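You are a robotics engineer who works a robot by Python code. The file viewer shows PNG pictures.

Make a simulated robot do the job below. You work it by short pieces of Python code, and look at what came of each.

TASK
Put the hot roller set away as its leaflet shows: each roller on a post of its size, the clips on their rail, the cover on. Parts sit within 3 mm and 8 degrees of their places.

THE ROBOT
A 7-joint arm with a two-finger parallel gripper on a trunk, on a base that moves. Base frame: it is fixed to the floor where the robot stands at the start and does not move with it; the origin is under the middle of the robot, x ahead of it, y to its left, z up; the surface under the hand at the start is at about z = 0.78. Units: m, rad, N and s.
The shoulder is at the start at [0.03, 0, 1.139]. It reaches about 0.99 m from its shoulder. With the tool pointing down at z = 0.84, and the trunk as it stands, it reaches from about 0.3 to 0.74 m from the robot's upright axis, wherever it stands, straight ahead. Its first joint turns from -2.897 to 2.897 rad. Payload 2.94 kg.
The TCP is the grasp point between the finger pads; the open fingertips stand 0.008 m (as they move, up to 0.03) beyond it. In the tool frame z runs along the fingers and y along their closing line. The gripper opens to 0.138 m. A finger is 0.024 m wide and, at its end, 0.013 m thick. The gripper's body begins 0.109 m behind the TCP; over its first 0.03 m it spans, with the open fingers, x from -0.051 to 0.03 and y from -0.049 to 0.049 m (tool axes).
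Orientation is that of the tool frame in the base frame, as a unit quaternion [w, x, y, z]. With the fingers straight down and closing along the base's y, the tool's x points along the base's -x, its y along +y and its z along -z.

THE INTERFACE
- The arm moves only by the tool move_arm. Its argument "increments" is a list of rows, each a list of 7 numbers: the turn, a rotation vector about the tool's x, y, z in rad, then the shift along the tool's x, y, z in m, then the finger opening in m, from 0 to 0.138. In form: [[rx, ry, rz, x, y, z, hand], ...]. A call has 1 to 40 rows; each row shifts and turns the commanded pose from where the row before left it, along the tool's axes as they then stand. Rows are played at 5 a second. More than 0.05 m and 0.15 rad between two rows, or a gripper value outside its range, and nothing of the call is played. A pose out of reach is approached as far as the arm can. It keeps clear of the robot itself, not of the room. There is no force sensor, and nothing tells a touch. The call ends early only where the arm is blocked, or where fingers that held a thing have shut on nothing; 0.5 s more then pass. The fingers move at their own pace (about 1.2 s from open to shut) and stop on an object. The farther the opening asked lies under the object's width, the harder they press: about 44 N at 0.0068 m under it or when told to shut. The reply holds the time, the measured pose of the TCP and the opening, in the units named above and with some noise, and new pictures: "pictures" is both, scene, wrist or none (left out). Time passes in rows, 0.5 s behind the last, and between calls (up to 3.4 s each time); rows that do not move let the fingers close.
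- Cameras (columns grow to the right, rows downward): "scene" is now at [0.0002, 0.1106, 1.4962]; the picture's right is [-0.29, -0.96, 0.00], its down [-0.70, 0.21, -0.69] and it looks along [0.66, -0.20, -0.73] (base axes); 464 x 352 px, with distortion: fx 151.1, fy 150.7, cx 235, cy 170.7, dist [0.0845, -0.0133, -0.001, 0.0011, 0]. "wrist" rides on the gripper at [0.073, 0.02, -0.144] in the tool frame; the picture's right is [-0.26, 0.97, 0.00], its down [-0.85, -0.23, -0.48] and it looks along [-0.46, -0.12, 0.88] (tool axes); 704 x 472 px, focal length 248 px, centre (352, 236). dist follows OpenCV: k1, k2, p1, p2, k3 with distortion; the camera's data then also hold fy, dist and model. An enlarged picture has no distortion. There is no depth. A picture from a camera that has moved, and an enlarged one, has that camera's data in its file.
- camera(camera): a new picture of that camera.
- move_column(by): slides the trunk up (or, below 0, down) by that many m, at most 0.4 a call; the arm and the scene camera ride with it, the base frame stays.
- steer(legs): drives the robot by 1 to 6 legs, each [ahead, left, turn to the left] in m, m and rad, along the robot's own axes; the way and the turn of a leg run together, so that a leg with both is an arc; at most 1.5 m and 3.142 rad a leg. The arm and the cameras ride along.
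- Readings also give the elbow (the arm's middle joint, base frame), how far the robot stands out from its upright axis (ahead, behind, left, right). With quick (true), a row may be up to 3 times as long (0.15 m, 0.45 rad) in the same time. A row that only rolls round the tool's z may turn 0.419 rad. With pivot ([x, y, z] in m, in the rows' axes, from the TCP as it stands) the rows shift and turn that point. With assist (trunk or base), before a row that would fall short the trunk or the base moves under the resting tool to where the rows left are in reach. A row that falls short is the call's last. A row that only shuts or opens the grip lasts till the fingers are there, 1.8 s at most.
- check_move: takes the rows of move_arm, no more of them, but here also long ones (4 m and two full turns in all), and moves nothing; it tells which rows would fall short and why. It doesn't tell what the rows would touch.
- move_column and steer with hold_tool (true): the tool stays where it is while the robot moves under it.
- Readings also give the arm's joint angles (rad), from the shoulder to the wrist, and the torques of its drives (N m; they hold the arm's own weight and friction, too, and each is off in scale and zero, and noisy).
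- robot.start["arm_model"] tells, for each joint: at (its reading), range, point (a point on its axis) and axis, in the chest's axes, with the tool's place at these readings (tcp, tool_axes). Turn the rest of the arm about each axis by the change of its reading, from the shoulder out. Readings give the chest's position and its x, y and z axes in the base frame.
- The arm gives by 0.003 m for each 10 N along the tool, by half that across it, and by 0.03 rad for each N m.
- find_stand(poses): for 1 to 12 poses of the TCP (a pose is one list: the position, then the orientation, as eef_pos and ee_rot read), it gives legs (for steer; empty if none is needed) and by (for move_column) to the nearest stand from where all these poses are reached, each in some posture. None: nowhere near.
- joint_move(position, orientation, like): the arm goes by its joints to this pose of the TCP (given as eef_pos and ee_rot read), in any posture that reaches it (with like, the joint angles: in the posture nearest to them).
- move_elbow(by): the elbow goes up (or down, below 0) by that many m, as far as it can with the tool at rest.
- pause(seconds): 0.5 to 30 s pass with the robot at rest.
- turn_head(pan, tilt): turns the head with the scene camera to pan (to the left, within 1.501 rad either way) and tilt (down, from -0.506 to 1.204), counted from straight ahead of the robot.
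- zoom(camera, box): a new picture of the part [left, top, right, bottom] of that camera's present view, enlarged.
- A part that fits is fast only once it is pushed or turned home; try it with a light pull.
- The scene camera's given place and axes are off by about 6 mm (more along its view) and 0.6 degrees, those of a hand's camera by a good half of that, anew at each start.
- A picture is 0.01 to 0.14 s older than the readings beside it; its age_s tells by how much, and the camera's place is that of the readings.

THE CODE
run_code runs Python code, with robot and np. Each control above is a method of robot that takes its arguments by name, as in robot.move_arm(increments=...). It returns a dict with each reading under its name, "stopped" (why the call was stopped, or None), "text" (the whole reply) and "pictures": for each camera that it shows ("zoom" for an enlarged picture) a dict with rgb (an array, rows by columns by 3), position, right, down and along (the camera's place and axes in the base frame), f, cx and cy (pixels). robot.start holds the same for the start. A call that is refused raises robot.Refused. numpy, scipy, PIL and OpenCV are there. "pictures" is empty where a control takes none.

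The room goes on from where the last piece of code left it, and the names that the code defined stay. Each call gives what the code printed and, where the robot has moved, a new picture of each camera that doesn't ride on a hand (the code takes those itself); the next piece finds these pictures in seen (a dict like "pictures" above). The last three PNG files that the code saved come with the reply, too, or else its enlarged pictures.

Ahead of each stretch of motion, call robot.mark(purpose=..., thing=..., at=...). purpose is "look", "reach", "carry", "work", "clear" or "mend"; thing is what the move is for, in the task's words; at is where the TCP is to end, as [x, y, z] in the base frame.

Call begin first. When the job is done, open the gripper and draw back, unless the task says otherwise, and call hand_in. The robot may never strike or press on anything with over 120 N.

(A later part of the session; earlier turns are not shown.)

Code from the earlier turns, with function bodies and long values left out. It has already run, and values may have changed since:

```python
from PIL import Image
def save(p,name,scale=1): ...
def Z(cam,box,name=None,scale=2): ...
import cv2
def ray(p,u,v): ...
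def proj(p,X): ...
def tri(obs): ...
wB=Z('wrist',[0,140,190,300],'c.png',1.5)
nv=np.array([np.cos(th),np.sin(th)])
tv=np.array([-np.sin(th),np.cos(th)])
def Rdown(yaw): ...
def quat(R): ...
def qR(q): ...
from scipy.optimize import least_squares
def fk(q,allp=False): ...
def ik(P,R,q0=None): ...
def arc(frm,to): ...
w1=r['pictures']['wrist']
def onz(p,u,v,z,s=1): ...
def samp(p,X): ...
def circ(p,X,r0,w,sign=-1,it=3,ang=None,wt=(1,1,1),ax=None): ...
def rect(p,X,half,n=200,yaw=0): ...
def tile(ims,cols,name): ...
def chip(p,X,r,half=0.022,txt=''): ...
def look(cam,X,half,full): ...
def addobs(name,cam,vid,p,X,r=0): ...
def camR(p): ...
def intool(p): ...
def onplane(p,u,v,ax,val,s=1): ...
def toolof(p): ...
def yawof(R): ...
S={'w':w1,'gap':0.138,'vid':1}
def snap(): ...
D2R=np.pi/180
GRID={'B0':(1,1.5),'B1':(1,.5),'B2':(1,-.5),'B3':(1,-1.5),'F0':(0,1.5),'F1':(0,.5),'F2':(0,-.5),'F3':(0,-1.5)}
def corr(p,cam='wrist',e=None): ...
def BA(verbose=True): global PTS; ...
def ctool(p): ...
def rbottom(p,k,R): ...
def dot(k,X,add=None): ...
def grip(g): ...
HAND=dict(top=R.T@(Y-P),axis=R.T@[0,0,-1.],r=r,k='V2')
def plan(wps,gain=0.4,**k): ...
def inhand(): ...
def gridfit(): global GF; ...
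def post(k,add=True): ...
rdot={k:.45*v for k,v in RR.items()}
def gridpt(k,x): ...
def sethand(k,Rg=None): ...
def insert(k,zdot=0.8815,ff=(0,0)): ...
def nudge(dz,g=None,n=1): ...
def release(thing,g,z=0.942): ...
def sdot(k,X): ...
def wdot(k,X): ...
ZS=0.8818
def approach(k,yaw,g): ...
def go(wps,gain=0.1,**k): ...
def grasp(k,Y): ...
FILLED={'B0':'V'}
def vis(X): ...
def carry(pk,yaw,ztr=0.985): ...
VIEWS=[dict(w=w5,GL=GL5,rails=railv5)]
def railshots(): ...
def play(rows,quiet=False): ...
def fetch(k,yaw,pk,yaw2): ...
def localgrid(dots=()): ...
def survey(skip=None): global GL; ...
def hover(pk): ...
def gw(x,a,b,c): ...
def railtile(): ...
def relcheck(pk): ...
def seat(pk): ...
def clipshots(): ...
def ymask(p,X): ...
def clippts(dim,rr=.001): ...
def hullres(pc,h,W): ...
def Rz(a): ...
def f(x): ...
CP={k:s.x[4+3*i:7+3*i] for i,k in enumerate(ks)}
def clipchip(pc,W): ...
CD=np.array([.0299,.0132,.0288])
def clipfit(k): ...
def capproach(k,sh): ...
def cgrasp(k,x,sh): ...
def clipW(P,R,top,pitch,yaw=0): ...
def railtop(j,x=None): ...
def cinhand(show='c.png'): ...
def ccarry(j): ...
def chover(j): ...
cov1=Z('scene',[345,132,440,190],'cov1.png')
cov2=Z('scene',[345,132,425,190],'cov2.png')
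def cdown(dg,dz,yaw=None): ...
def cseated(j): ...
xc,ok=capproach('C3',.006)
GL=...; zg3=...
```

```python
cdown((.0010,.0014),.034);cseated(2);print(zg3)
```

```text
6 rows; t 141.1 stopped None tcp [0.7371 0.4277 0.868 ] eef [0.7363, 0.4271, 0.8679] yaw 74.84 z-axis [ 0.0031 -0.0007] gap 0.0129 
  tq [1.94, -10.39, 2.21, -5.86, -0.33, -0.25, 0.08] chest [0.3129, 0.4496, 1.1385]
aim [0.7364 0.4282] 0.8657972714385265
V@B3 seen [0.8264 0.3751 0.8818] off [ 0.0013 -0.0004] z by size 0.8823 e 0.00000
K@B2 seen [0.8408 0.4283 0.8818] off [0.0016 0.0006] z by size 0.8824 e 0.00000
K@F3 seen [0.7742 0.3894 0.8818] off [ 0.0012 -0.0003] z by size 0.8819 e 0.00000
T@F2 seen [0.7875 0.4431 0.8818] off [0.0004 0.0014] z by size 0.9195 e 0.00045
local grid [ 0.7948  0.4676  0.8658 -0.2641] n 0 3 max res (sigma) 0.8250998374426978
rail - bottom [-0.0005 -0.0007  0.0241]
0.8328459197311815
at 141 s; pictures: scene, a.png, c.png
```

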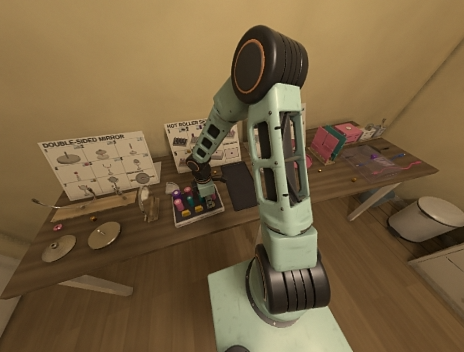

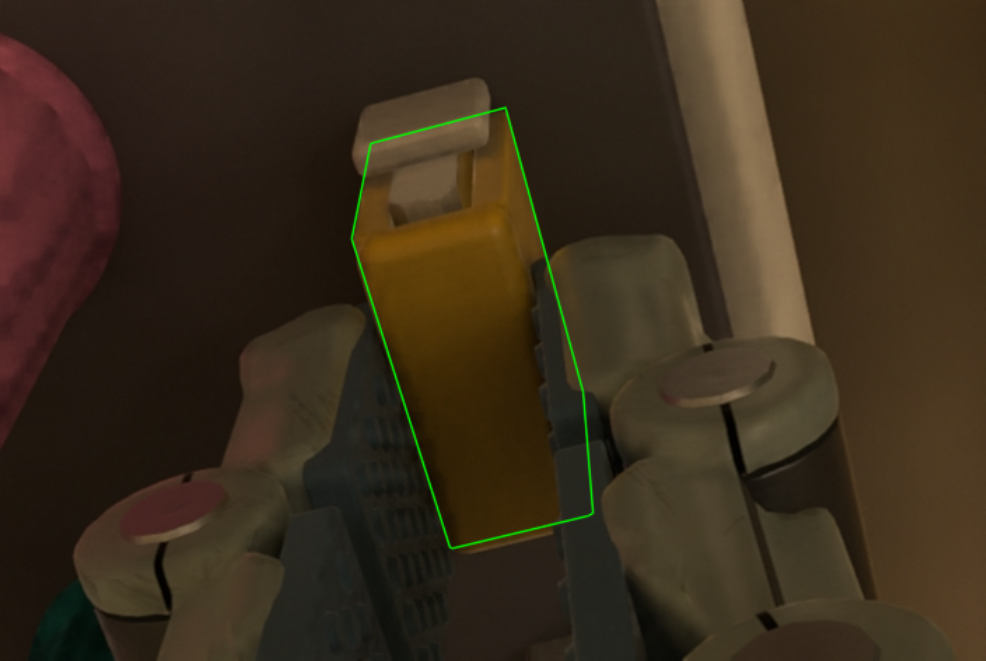

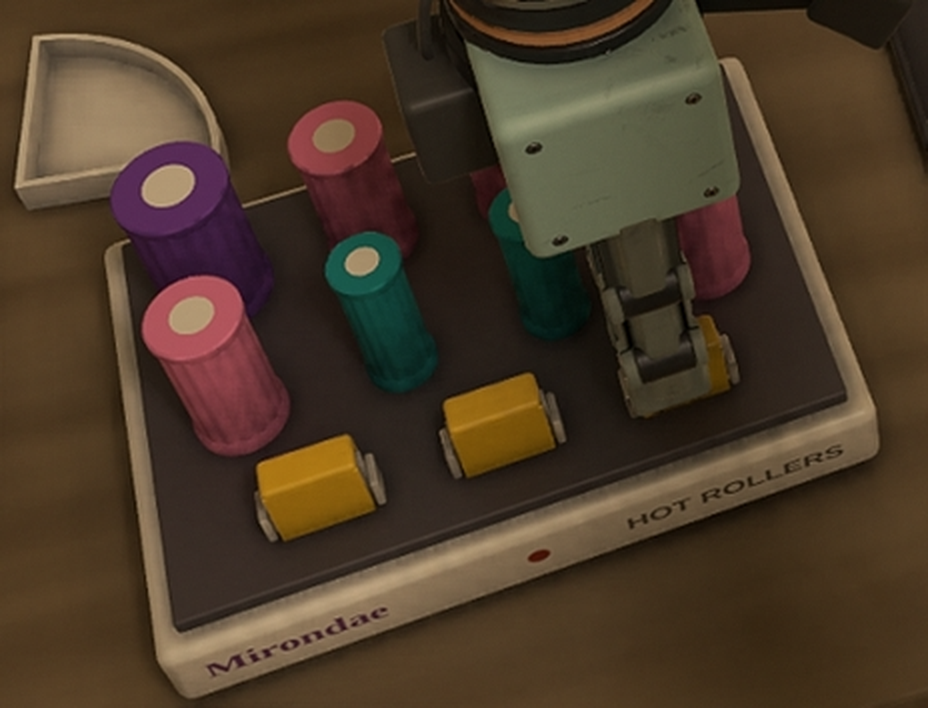

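```python
cw=corr(wB);cs=corr(cov1,'scene')
for n,a,b in [('knob top',(308,428),(301,294)),('top near-left',(490,110),(343,509)),('top far-right',(287,633),(220,176)),('bot near-left',(662,60),(254,607)),('brass',(828,203),(108,549))]:
    print(n,tri([(cw,*a,1.5),(cs,*b,2)]))
print('bottom',[onz(cw,*uv,.78,1.5) for uv in[(662,60),(797,553),(225,20),(447,530)]])
print('top',[onz(cw,*uv,.858,1.5) for uv in[(490,110),(690,660),(287,633)]],onz(cs,596,446,.858,2))
# deck outline in grid axes
v=VIEWS[1];ims=[]
for v in (VIEWS[1],VIEWS[4],VIEWS[7]):
    m=np.ascontiguousarray(rect(corr(v['w']),gw(v['GL'],0,0,-.0462),.14,560,v['GL'][3]))
    for a in(-.075,.075):m[int(279.5+a/.0005),60:500:5]=(0,255,0)
    for b in(-.11,.11):m[130:430:5,int(279.5+b/.0005)]=(0,255,0)
    ims.append(m[80:480])
tile(ims,2,'a.png');save(cov2,'b.png',2)
```

```text
knob top (array([ 0.4244, -0.5171,  0.8704]), [0.0029, 0.0029])
top near-left (array([ 0.3445, -0.3813,  0.8621]), [0.0012, 0.0012])
top far-right (array([ 0.5073, -0.639 ,  0.8445]), [0.0009, 0.0009])
bot near-left (array([ 0.3429, -0.3753,  0.792 ]), [0.001, 0.001])
brass (array([ 0.4056, -0.3363,  0.8063]), [0.0011, 0.0011])
bottom [array([ 0.3418, -0.3849,  0.78  ]), array([ 0.5568, -0.467 ,  0.78  ]), array([ 0.2867, -0.5342,  0.78  ]), array([ 0.5018, -0.6198,  0.78  ])]
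top [array([ 0.3435, -0.3854,  0.858 ]), array([ 0.5572, -0.4644,  0.858 ]), array([ 0.5015, -0.6157,  0.858 ])] [ 0.2872 -0.5344  0.858 ]
at 141 s; pictures: a.png, b.png
```

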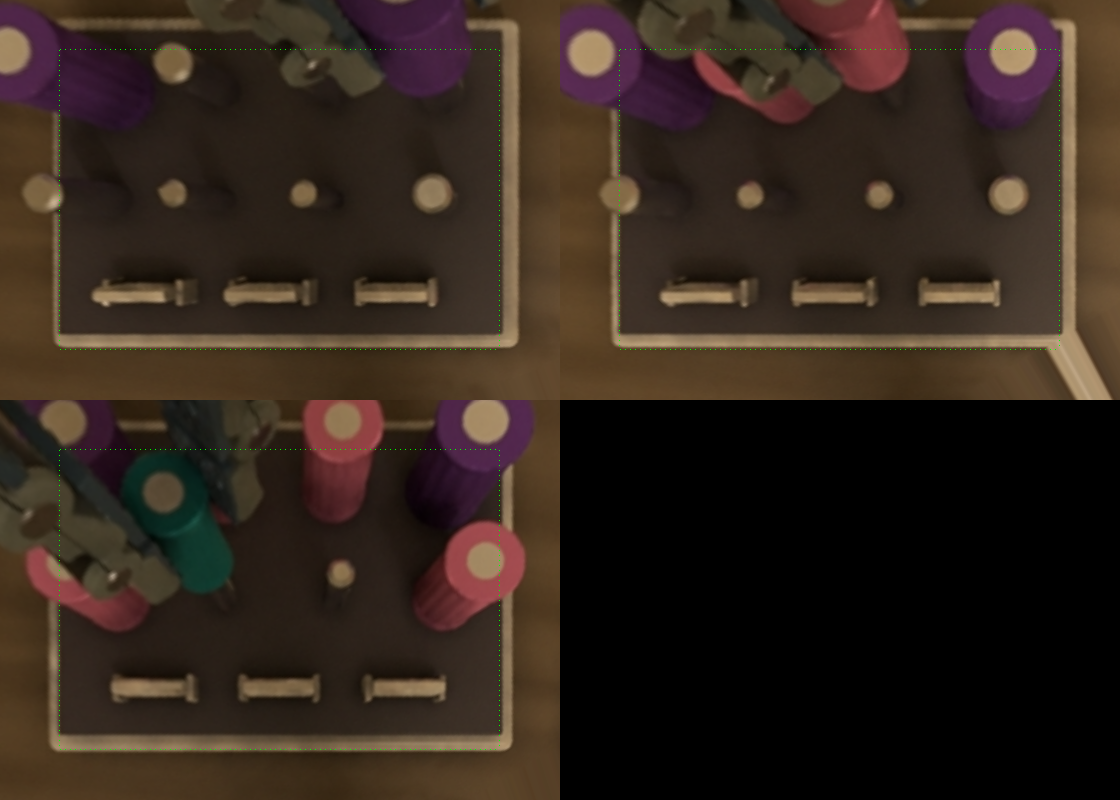

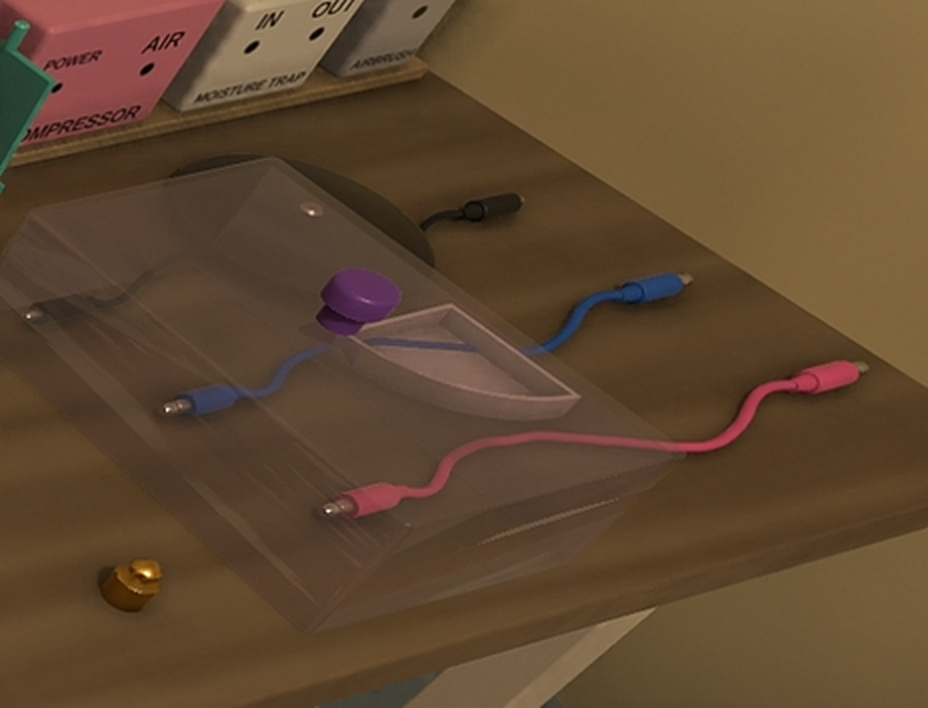

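```python
ob1=Z('scene',[285,105,405,200],'a.png')
Image.fromarray(w1['rgb'][230:430,0:260]).resize((1040,800),Image.LANCZOS).save('b.png')
```

```text
at 141 s; pictures: a.png, b.png
```

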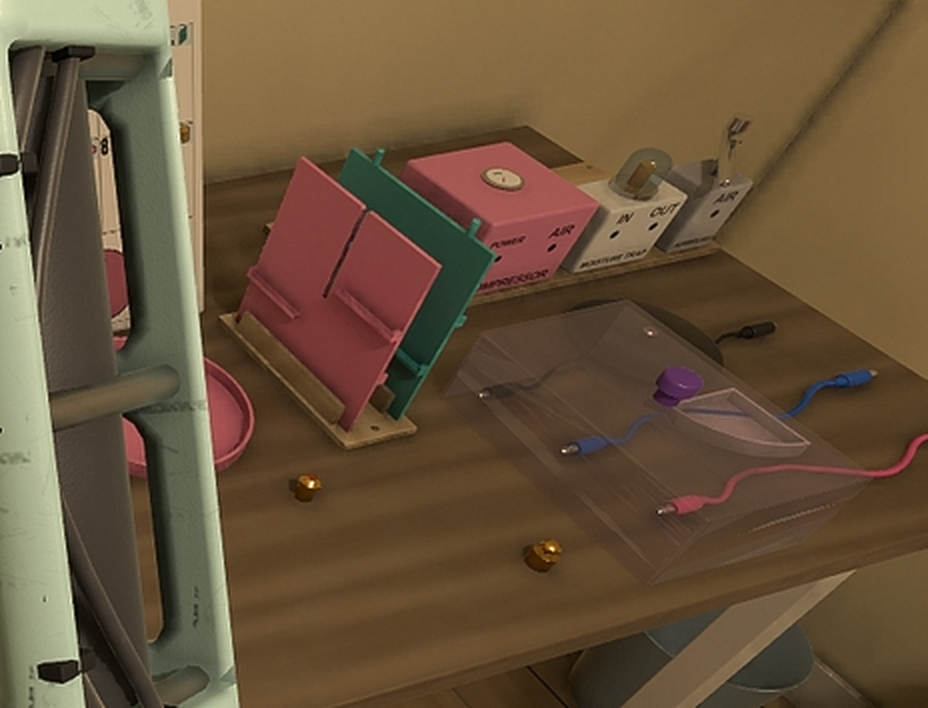

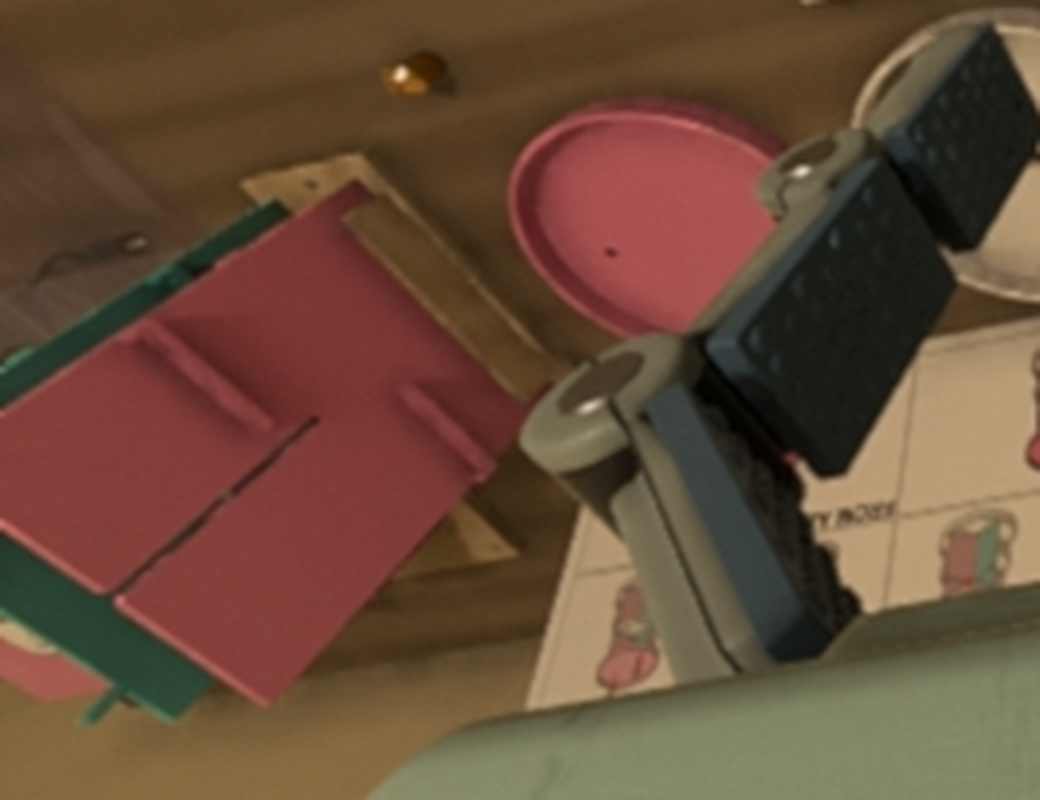

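```python
co=corr(ob1,'scene');c1=corr(w1)
def nt(X):return np.r_[X[:2]@nv,X[:2]@tv,X[2:]]
for n,a,b in[('pink far top',(303,157),(268,705)),('pink mid top',(367,208),(112,598)),('green far top',(354,149),(175,720)),('green pin',(381,150),(85,722)),('pink near bot',(345,432),(357,180))]:
    X,e=tri([(co,*a,2),(c1,b[0],b[1]+920,4)]);print(n,X,nt(X),e)
for z in(.96,.97,.98):print(z,nt(onz(co,440,265,z,2)),nt(onz(co,494,253,z,2)))
print([nt(np.array(x)) for x in[(0.3418,-0.3849),(0.5568,-0.467),(0.2867,-0.5342),(0.5018,-0.6198)]])
KN=np.array([.422,-.502,.88]);BC=gw(GL,.009,0,0);print(nt(KN),nt(BC),BC)
for sn,st in [(0.17,0.2),(0.19,0.2)]:
    c=np.r_[sn*nv+st*tv,1.1384];Rc=Rz(-.349);print(sn,st,c)
    for X,yaw in [((*KN[:2],.89),69),((*KN[:2],1.03),69),((*(0.52*nv+.1*tv),1.04),30),((*BC[:2],1.04),-15),((*BC[:2],.92),-15)]:
        q,e=ik(Rc.T@(np.array(X)-c),Rc.T@Rdown(yaw*D2R));print(np.array(X),q,round(e,4))
print(S['r']['text'])
```

```text
pink far top [ 0.7366 -0.4012  0.9683] [ 0.8297 -0.1227  0.9683] [0.0011, 0.0011]
pink mid top [ 0.6594 -0.3715  0.9687] [ 0.747  -0.1214  0.9687] [0.0012, 0.0012]
green far top [ 0.7186 -0.4508  0.9671] [ 0.8299 -0.1754  0.9671] [0.0008, 0.0008]
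green pin [ 0.692  -0.4357  0.9835] [ 0.7998 -0.1704  0.9835] [0.0011, 0.0011]
pink near bot [ 0.5811 -0.3402  0.7948] [ 0.6628 -0.119   0.7948] [0.0004, 0.0004]
0.96 [ 0.6743 -0.1359  0.96  ] [ 0.675  -0.1879  0.96  ]
0.97 [ 0.6642 -0.1215  0.97  ] [ 0.6649 -0.1725  0.97  ]
0.98 [ 0.6541 -0.107   0.98  ] [ 0.6548 -0.1571  0.98  ]
[array([ 0.4535, -0.2435]), array([ 0.6837, -0.2464]), array([ 0.4533, -0.4026]), array([ 0.6847, -0.4088])]
[ 0.5692 -0.3257  0.88  ] [0.5938 0.7137 0.8658] [0.8035 0.4652 0.8658]
0.17 0.2 [0.2285 0.1291 1.1384]
[ 0.422 -0.502  0.89 ] [ 0.9617  0.9981  0.      1.088   0.      1.0555 -2.5149] 0.0
[ 0.422 -0.502  1.03 ] [ 0.9617  0.8545  0.      0.9476  0.      1.3394 -2.5149] 0.0
[ 0.5226 -0.0854  1.04  ] [ 0.3063  0.0074  0.      2.2184  0.      0.9157 -1.1788] 0.0
[0.8035 0.4652 1.04  ] [-0.9136  0.8693  0.      0.8917  0.      1.3806  0.8265] 0.0
[0.8035 0.4652 0.92  ] [-0.9136  0.9734  0.      1.0449  0.      1.1233  0.8265] 0.0
0.19 0.2 [0.2473 0.1222 1.1384]
[ 0.422 -0.502  0.89 ] [ 0.9876  0.9629  0.      1.1584  0.      1.0203 -2.5408] 0.0
[ 0.422 -0.502  1.03 ] [ 0.9876  0.8113  0.      1.0268  0.      1.3035 -2.5408] 0.0
[ 0.5226 -0.0854  1.04  ] [ 0.3252 -0.0429  0.      2.2735  0.      0.911  -1.1977] 0.0
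[0.8035 0.4652 1.04  ] [-0.9386  0.8207  0.      0.9808  0.      1.34    0.8514] 0.0
[0.8035 0.4652 0.92  ] [-0.9386  0.9337  0.      1.1225  0.      1.0854  0.8514] 0.0
time_s: 141.1
eef_pos: [0.7363, 0.4271, 0.8679]
ee_rot: [0.001, -0.607, 0.795, -0.002]
finger_gap: 0.0129
joint angles: [0.166, 0.586, 0.56, 2.157, -0.599, 0.552, -0.813]
joint torques: [1.94, -10.39, 2.21, -5.86, -0.33, -0.25, 0.08]
elbow: [0.5456, 0.3474, 1.4241]
joints allow a turn about the tool's z of: [5.411, -2.618]
trunk travel left (down, up): [-0.359, 0.095]
robot x, y, heading: [0.3135, 0.4513, -0.35]
stands out: [0.459, 0.283, 0.283, 0.283]
chest position: [0.3129, 0.4496, 1.1385]
chest axes: [[0.9399, -0.3415, 0.0006], [0.3415, 0.9399, 0.0001], [-0.0006, 0.0001, 1.0]]
head pan, tilt: [-0.295, 0.815]
at 141 s; pictures: none, as the robot has not moved
```

```python
release('clip',.021,z=.965)
ims=survey();cl=[]
CZ=GL[2]-.0175
for j in range(3):
    CP['R%d'%j]=np.r_[railtop(j)[:2],GL[3]+np.pi/2]
    try: x,e,c=clipfit('R%d'%j);cl.append(cv2.resize(c,(352,236)))
    except Exception as ex: print(ex)
tile(cl,3,'a.png');save(S['w'],'b.png',1.5);Z('scene',[166,178,226,228],'c.png');
```

```text
7 rows; t 143.1 stopped None tcp [0.7367 0.4275 0.9631] eef [0.7363, 0.4276, 0.963] yaw 74.94 z-axis [ 0.0032 -0.0007] gap 0.0203 
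  tq [1.91, -10.11, 2.72, -8.42, -0.2, 0.06, 0.02] chest [0.3133, 0.4495, 1.1384]
V@B0 seen [0.8671 0.531  0.8818] off [-0.0009 -0.0006] z by size 0.9057 e 0.00041
V@B3 seen [0.8265 0.3751 0.8818] off [ 0.0007 -0.0001] z by size 0.8821 e 0.00000
K@B1 seen [0.8545 0.4791 0.8818] off [ 0.0005 -0.0004] z by size 0.8118 e 0.00047
K@B2 seen [0.8408 0.4282 0.8818] off [0.0009 0.0008] z by size 0.8823 e 0.00001
K@F0 seen [0.8166 0.5456 0.8818] off [ 0.0007 -0.0002] z by size 0.8827 e 0.00000
K@F3 seen [0.7744 0.3893 0.8818] off [ 0.0008 -0.    ] z by size 0.8819 e 0.00000
T@F1 seen [0.8019 0.4933 0.8818] off [ 0.0001 -0.0003] z by size 0.8182 e 0.00049
T@F2 seen [0.7885 0.441  0.8818] off [ 0.0007 -0.0005] z by size 0.9145 e 0.00037
local grid [ 0.7955  0.4676  0.8652 -0.264 ] n 0 4 max res (sigma) 1.508981074014367
R0 [0.7936 0.5896 0.7736] 74.56941736318417 off [0.0264 0.0522] res mm med/max 1.30 6.64
R1 [0.767  0.5037 0.7978] 72.89810212479134 off [0.0154 0.0242] res mm med/max 0.85 4.64
R2 [0.7369 0.4234 0.8433] 75.58972786940491 off [0.001  0.0019] res mm med/max 0.21 2.24
at 143 s; pictures: scene, a.png, b.png, c.png
```

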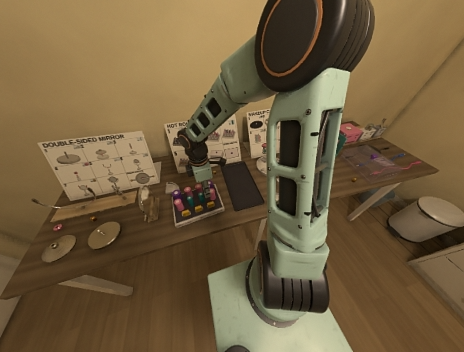

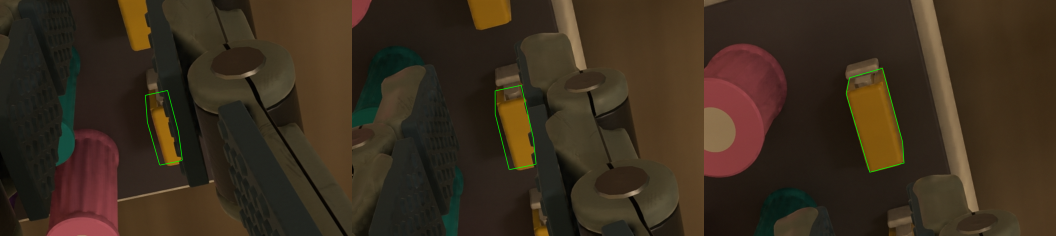

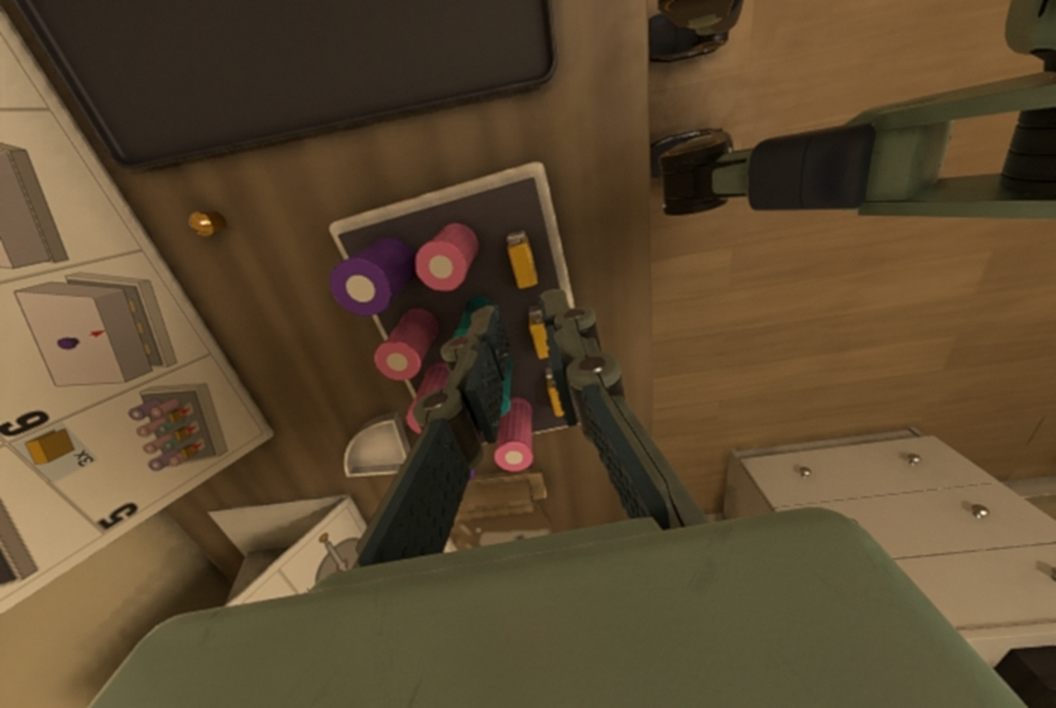

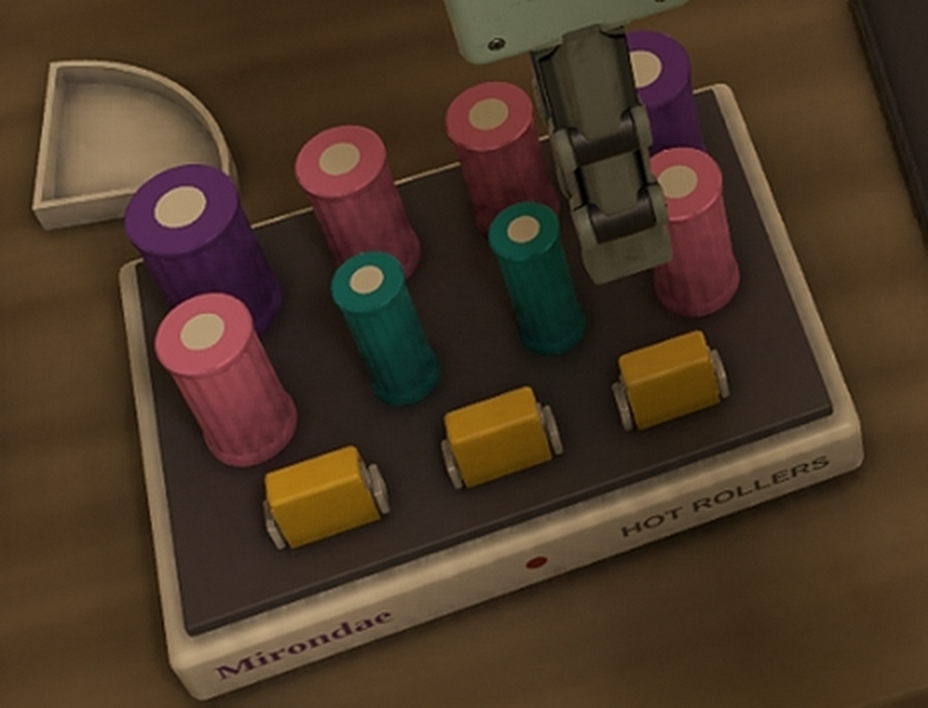

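```python
sfin1=Z('scene',[166,178,226,228]);GLfin=GL.copy()
robot.mark(purpose='reach',thing='cover',at=[0.422,-0.502,0.89])
r=robot.steer(legs=[[0.035,-0.33,0]]);print(r['text']);S['vid']+=1;P,R=snap();print(P,nt(P))
save(S['w'],'b.png',1.5)
full=robot.camera(camera='scene')['pictures']['scene']
sfin2=look('scene',gw(GL,.0,0,-.02),.10,full);save(sfin2,'c.png',2)
cov3=look('scene',KN-[0,0,.05],.13,full);save(cov3,'a.png',2)
```

```text
time_s: 146.8
eef_pos: [0.6551, 0.1021, 0.9644]
ee_rot: [0.0, -0.608, 0.794, -0.001]
finger_gap: 0.0203
joint angles: [0.33, 0.379, 0.745, 2.121, -0.37, 0.77, -1.005]
joint torques: [1.84, -10.83, 2.23, -8.13, -0.31, 0.08, 0.14]
elbow: [0.3953, 0.0357, 1.4659]
trunk travel left (down, up): [-0.359, 0.095]
robot x, y, heading: [0.235, 0.1248, -0.35]
stands out: [0.46, 0.283, 0.283, 0.283]
chest position: [0.2325, 0.1258, 1.1392]
chest axes: [[0.9399, -0.3415, -0.0002], [0.3415, 0.9399, -0.0001], [0.0002, 0.0, 1.0]]
head pan, tilt: [-0.295, 0.815]
[0.6557 0.1035 0.9632] [0.5798 0.3233 0.9632]
at 147 s; pictures: scene, b.png, c.png, a.png
```

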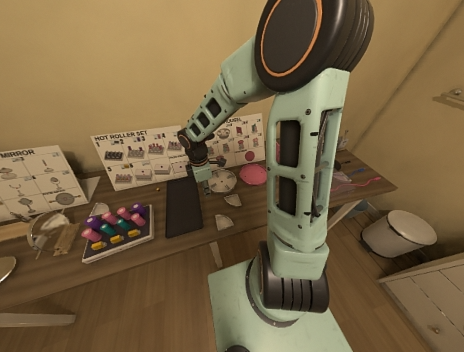

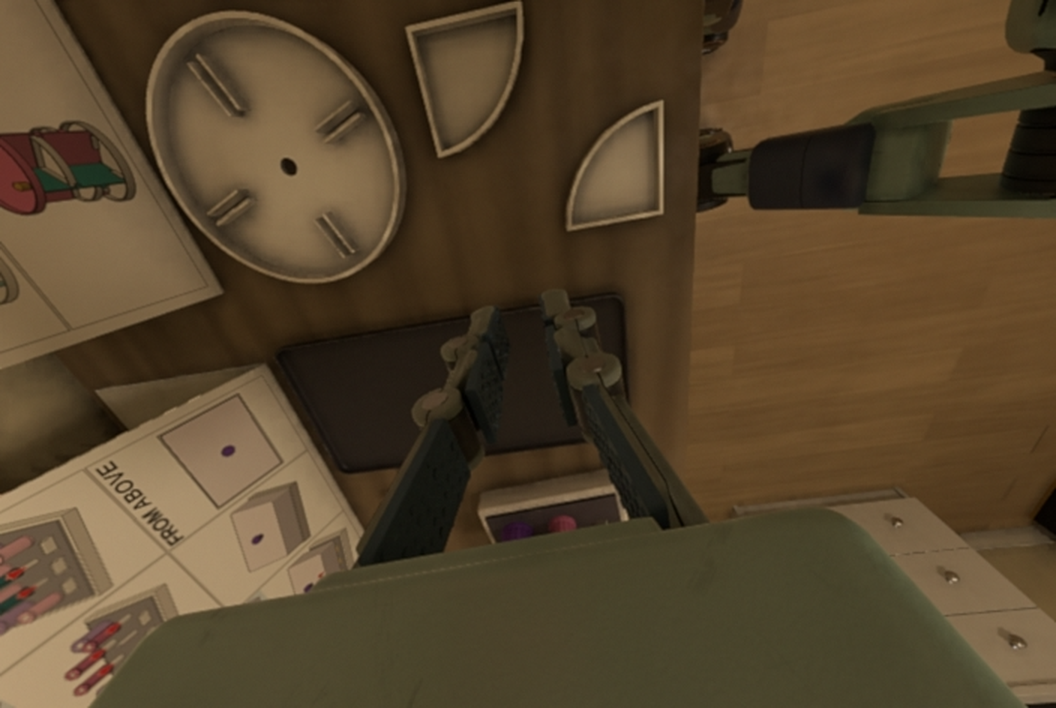

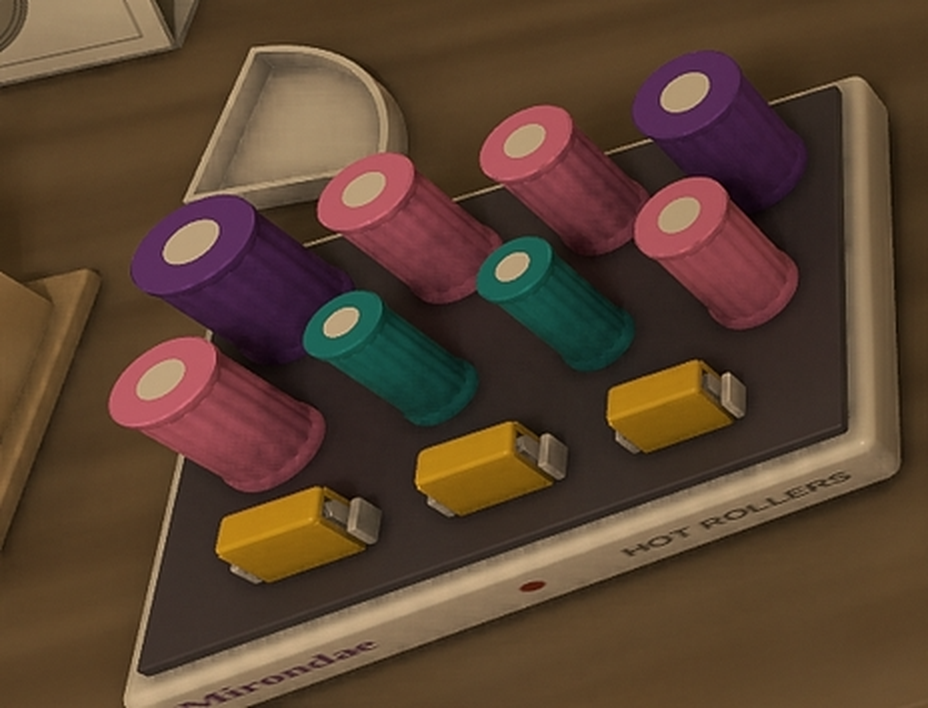

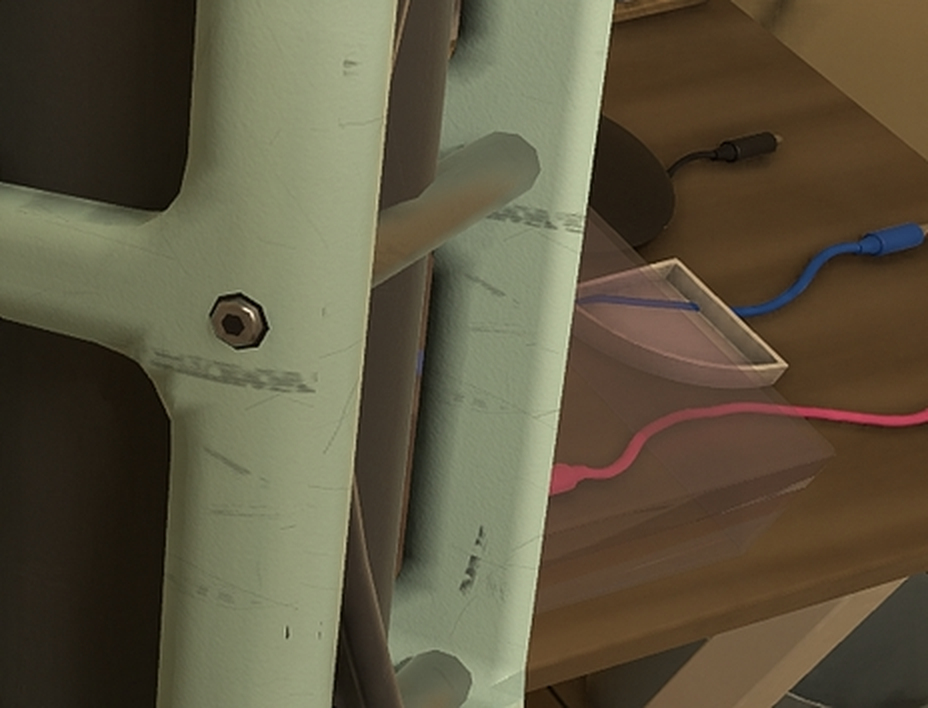

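```python
def scenegrid(p,skip=()):
    pc=corr(p,'scene');D={}
    for k in GRID:
        if k in skip: continue
        X=np.r_[gridpt(k,GLfin)[:2],ZS];Y,r,e=circ(pc,X,rdot[FILLED[k]],.005,it=4);D[k]=Y
    s=least_squares(lambda x:np.concatenate([gridpt(k,[x[0],x[1],0,x[2]])[:2]-D[k][:2] for k in D]),GLfin[[0,1,3]],x_scale=1e-3)
    print(s.x,'roller offsets mm',np.round(np.linalg.norm(s.fun.reshape(-1,2),axis=1)*1e3,1));return np.array([s.x[0],s.x[1],ZS-.0168,s.x[2]])
G1=scenegrid(sfin1,('B3','F3'));G2=scenegrid(sfin2)
for j in range(3):
    ob=[(corr(p,'scene'),G) for p,G in((sfin1,G1),(sfin2,G2))];hs=[ymask(pc,railtop(j,G)-[0,0,.008]) for pc,G in ob]
    s=least_squares(lambda x:np.concatenate([hullres(pc,h,clippts(CD)@Rz(G[3]+np.pi/2+x[3]).T+railtop(j,G)+Rz(G[3])@x[:3]) for (pc,G),h in zip(ob,hs)])/.0004,[0,0,.005,0],x_scale=1e-3,loss='soft_l1')
    print('clip',j,'top rel. rail top mm',s.x[:3]*1e3,'yaw',np.degrees(s.x[3]))
def W3(n,t,z):return np.r_[n*nv+t*tv,z]
rows=plan([(W3(.55,-.10,.975),70*D2R,.056),([*KN[:2],.945],69.2*D2R,None)],blend=.12)
print(robot.check_move(increments=rows)['text'])
play(rows);save(S['w'],'b.png',1.5);kn1=look('wrist',KN-[0,0,.01],.035,S['w']);save(kn1,'a.png',1.5);wc1=S['w']
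full=robot.camera(camera='scene')['pictures']['scene'];cov4=look('scene',KN-[0,0,.02],.12,full);save(cov4,'c.png',2)
```

```text
[ 0.7943  0.4681 -0.2592] roller offsets mm [0.4 0.5 0.5 0.2 0.3 0.2]
[ 0.7931  0.4685 -0.2616] roller offsets mm [0.5 0.3 0.7 0.4 0.2 0.3 0.4 0.2]
clip 0 top rel. rail top mm [0.0918 0.1643 7.1824] yaw 0.03547100191533107
clip 1 top rel. rail top mm [0.373  0.7232 6.9885] yaw 0.4516638171492758
clip 2 top rel. rail top mm [-0.6494  0.0169  7.9356] yaw 0.17784302467658208
every row is in reach
24 rows; t 151.8 stopped None tcp [ 0.4201 -0.5014  0.9456] eef [0.4209, -0.5007, 0.9449] yaw 69.43 z-axis [-0.      0.0027] gap 0.0562 
  tq [1.51, -22.27, 3.41, -8.85, -0.26, -0.09, 0.15] chest [0.2323, 0.1254, 1.139]
at 152 s; pictures: scene, b.png, a.png, c.png
```

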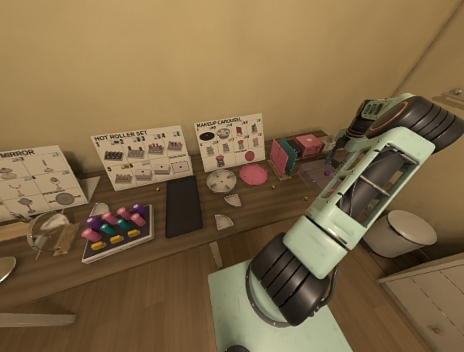

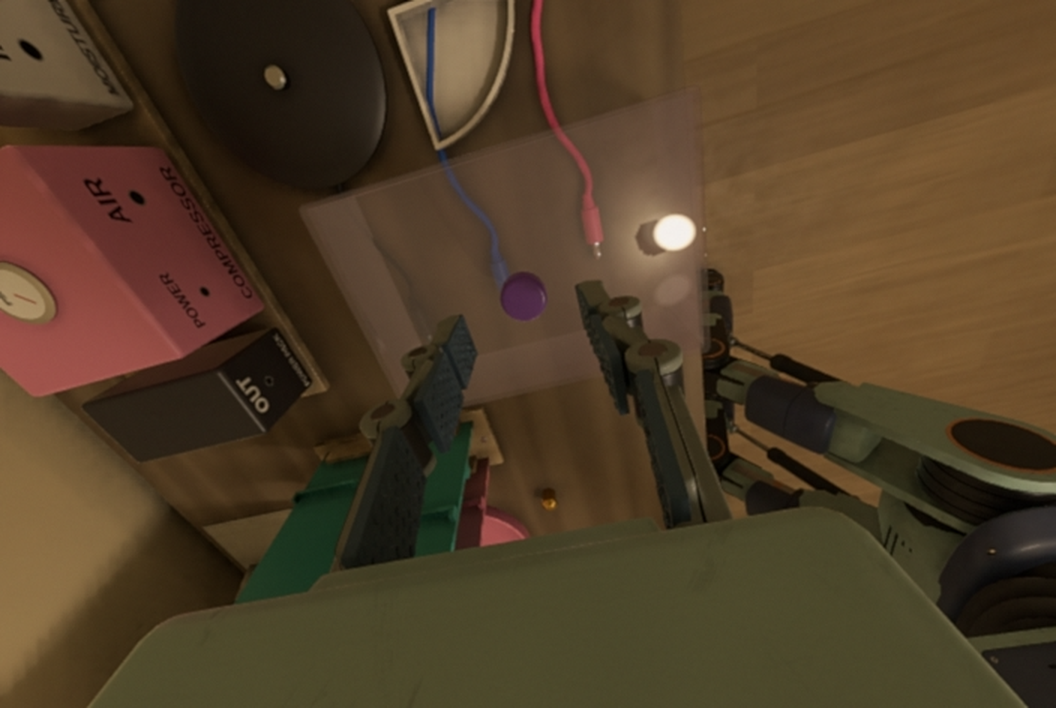

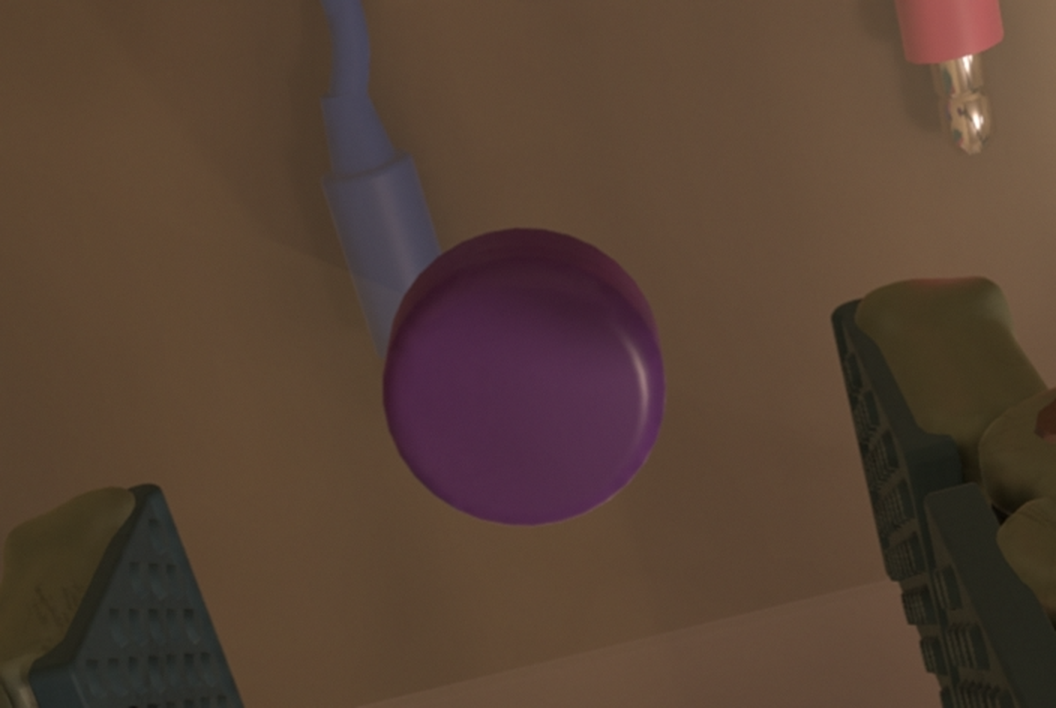

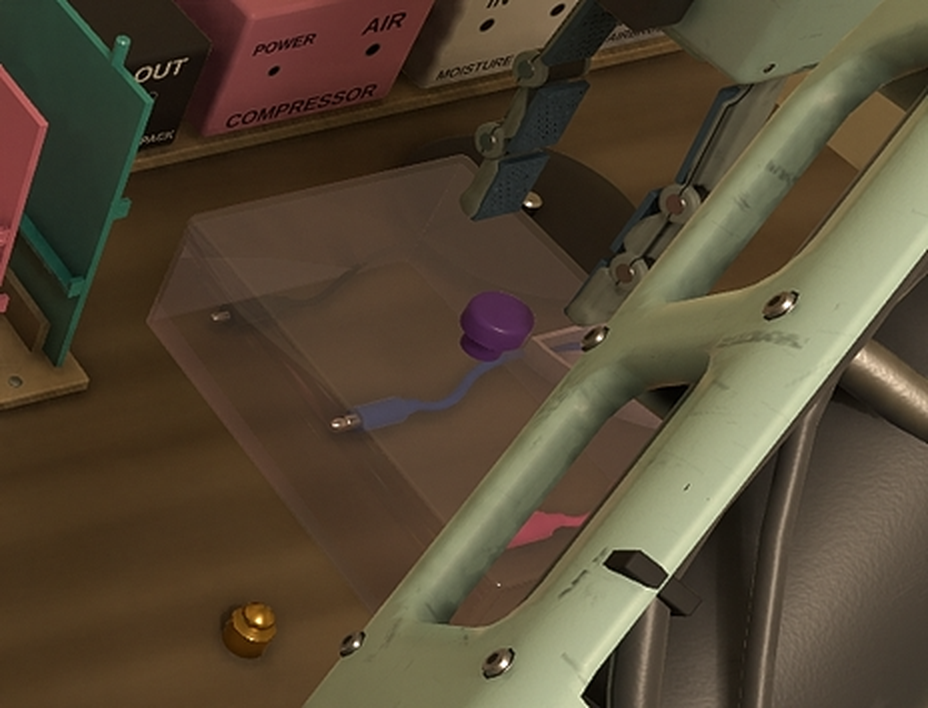

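```python
CV0=np.array([.4212,-.5015,.857,(69.2)*D2R])  # centre of the top, yaw of the short axis
HW,HL=.0805,.115
def cpt(x,a,b,c=0):return x[:3]+Rz(x[3])@[a,b,c]
def corners(x,dz=0,half=.012,name='a.png',gain=1.6):
    ims=[];ps=[]
    for a,b in[(1,1),(1,0),(1,-1),(-1,1),(-1,0),(-1,-1)]:
        X=cpt(x,a*HW,b*HL,dz);pc=corr(look('wrist',X,half*1.3,S['w']));ps.append(pc)
        m=np.ascontiguousarray((rect(pc,X,half,360,x[3])*gain).clip(0,255).astype(np.uint8));m[180,::10]=(0,255,0);m[::10,180]=(0,255,0);ims.append(m)
    tile(ims,3,name);return ps
cc1=corners(CV0)
kn1s=look('scene',KN-[0,0,.01],.02,full);Image.fromarray(kn1s['rgb'][120:240,150:310]).resize((960,720),Image.LANCZOS).save('b.png')
pc=corr(kn1);d=pc['position']-KN;a0=np.arctan2(d[1],d[0])
for z in(.878,.882):print(circ(pc,np.r_[CV0[:2],z],.014,.004,sign=0,ang=a0+np.pi+np.linspace(-1.5,1.5,80)))
print('knob top',tri([(pc,524,392,1.5),(corr(cov4,'scene'),498,314,2)]),tri([(pc,524,392,1.5),(corr(wB),308,428,1.5)]))
print('corner',tri([(corr(wc1),299,209,1.5),(corr(cov4,'scene'),465,154,2)]))
cw1=Z('wrist',[185,45,485,290],'c.png',1.5)
```

```text
(array([ 0.4218, -0.5005,  0.878 ]), np.float64(0.014050685612226705), np.float64(3.0443137077946006e-05))
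(array([ 0.4209, -0.5017,  0.882 ]), np.float64(0.013787080339179653), np.float64(3.078323407795878e-05))
knob top (array([ 0.4226, -0.5013,  0.88  ]), [0.0014, 0.0014]) (array([ 0.4204, -0.5015,  0.8804]), [0.0007, 0.0007])
corner (array([ 0.5011, -0.6163,  0.8582]), [0.001, 0.001])
at 152 s; pictures: a.png, b.png, c.png
```

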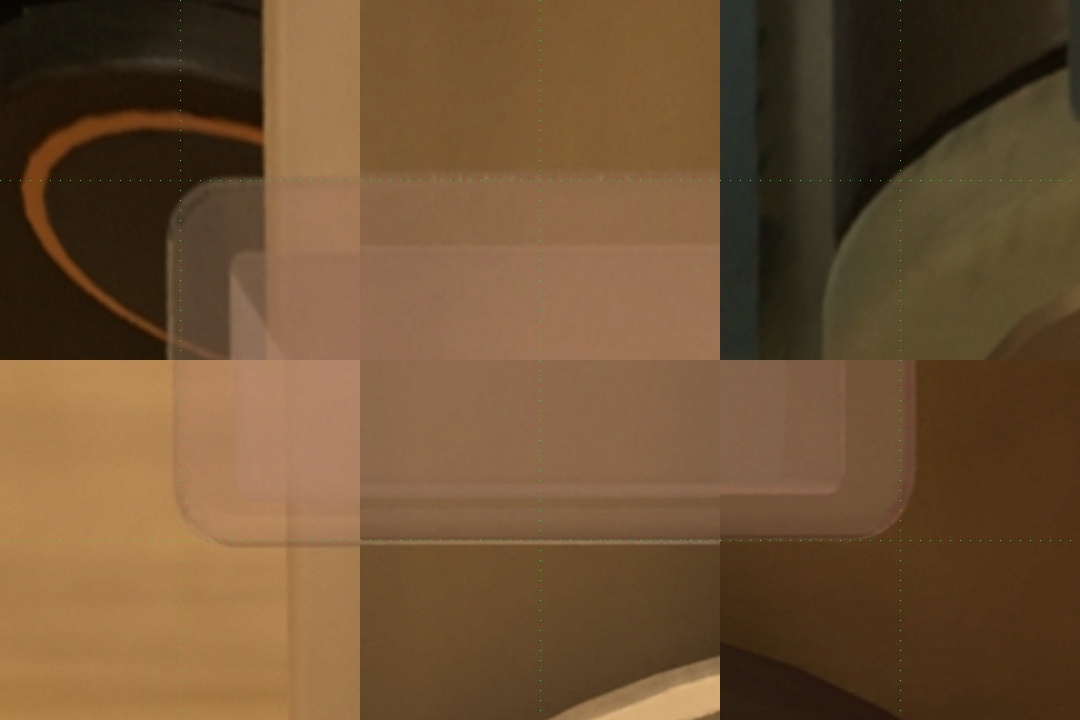

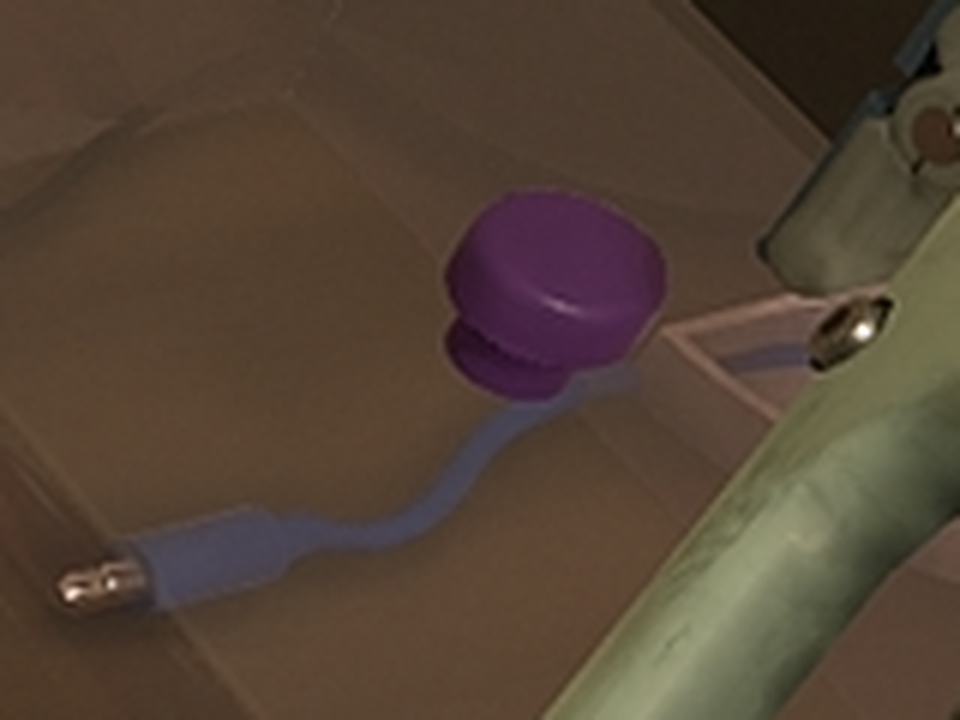

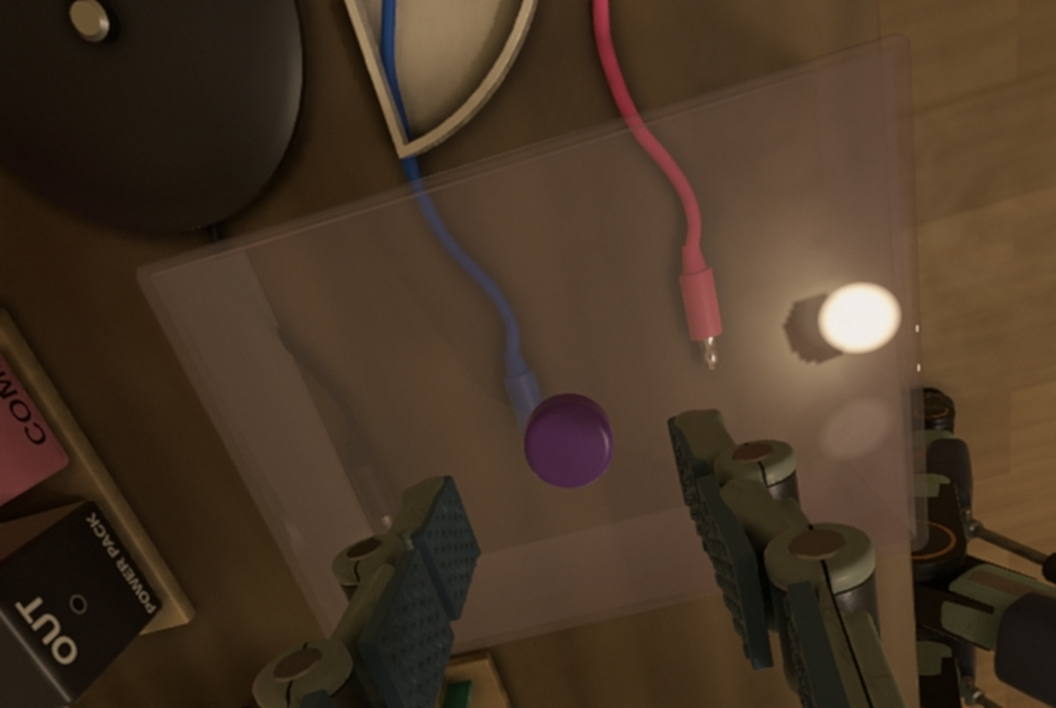

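```python
KXY=np.array([.4216,-.5008])
robot.mark(purpose='reach',thing='cover',at=[.4216,-.5008,.894])
go([([*KXY,.928],69.35*D2R,None,.02),([*KXY,.8935],None,None,.02)],blend=.007,gain=0)
def knob(X):
    pc=corr(look('wrist',X,.025,S['w']));d=pc['position']-X;a0=np.arctan2(d[1],d[0])
    Y,r,e=circ(pc,X,.014,.003,sign=0,ang=a0+np.pi+np.linspace(-1.3,1.3,80));P,R=toolof(S['w']);print('knob',Y,r,e,'in tool',R.T@(Y-P));return Y,pc
Y,pc=knob(np.r_[KXY,.8785]);P,R=toolof(S['w'])
assert np.linalg.norm((Y-P)[:2])<.003
r=grip(.020);Y,pc=knob(np.r_[KXY,.8785]);save(pc,'b.png',1.3)
CV1=np.r_[Y[:2],.858,69.35*D2R];cc2=corners(CV1);cw2=Z('wrist',[140,20,540,340],'c.png',1.5);wc2=S['w']
```

```text
5 rows; t 153.3 stopped None tcp [ 0.4217 -0.5007  0.8935] eef [0.4222, -0.5014, 0.8931] yaw 68.85 z-axis [0.0007 0.0009] gap 0.0562 
  tq [2.09, -21.87, 3.48, -9.11, -0.21, 0.05, 0.06] chest [0.2323, 0.1257, 1.139]
knob [ 0.4228 -0.5004  0.8785] 0.013997753370752656 2.2779162497475226e-05 in tool [-0.0007 -0.001   0.015 ]
1 rows; t 154.5 stopped None tcp [ 0.4216 -0.5012  0.8936] eef [0.4221, -0.5019, 0.8932] yaw 68.84 z-axis [0.0011 0.0004] gap 0.0277 
  tq [2.46, -22.27, 3.51, -8.83, -0.21, -0.23, 0.0] chest [0.2323, 0.1256, 1.139]
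knob [ 0.4226 -0.5001  0.8785] 0.013977700592030727 2.3175092621875726e-05 in tool [-0.0013 -0.0005  0.0151]
at 155 s; pictures: scene, b.png, a.png, c.png
```

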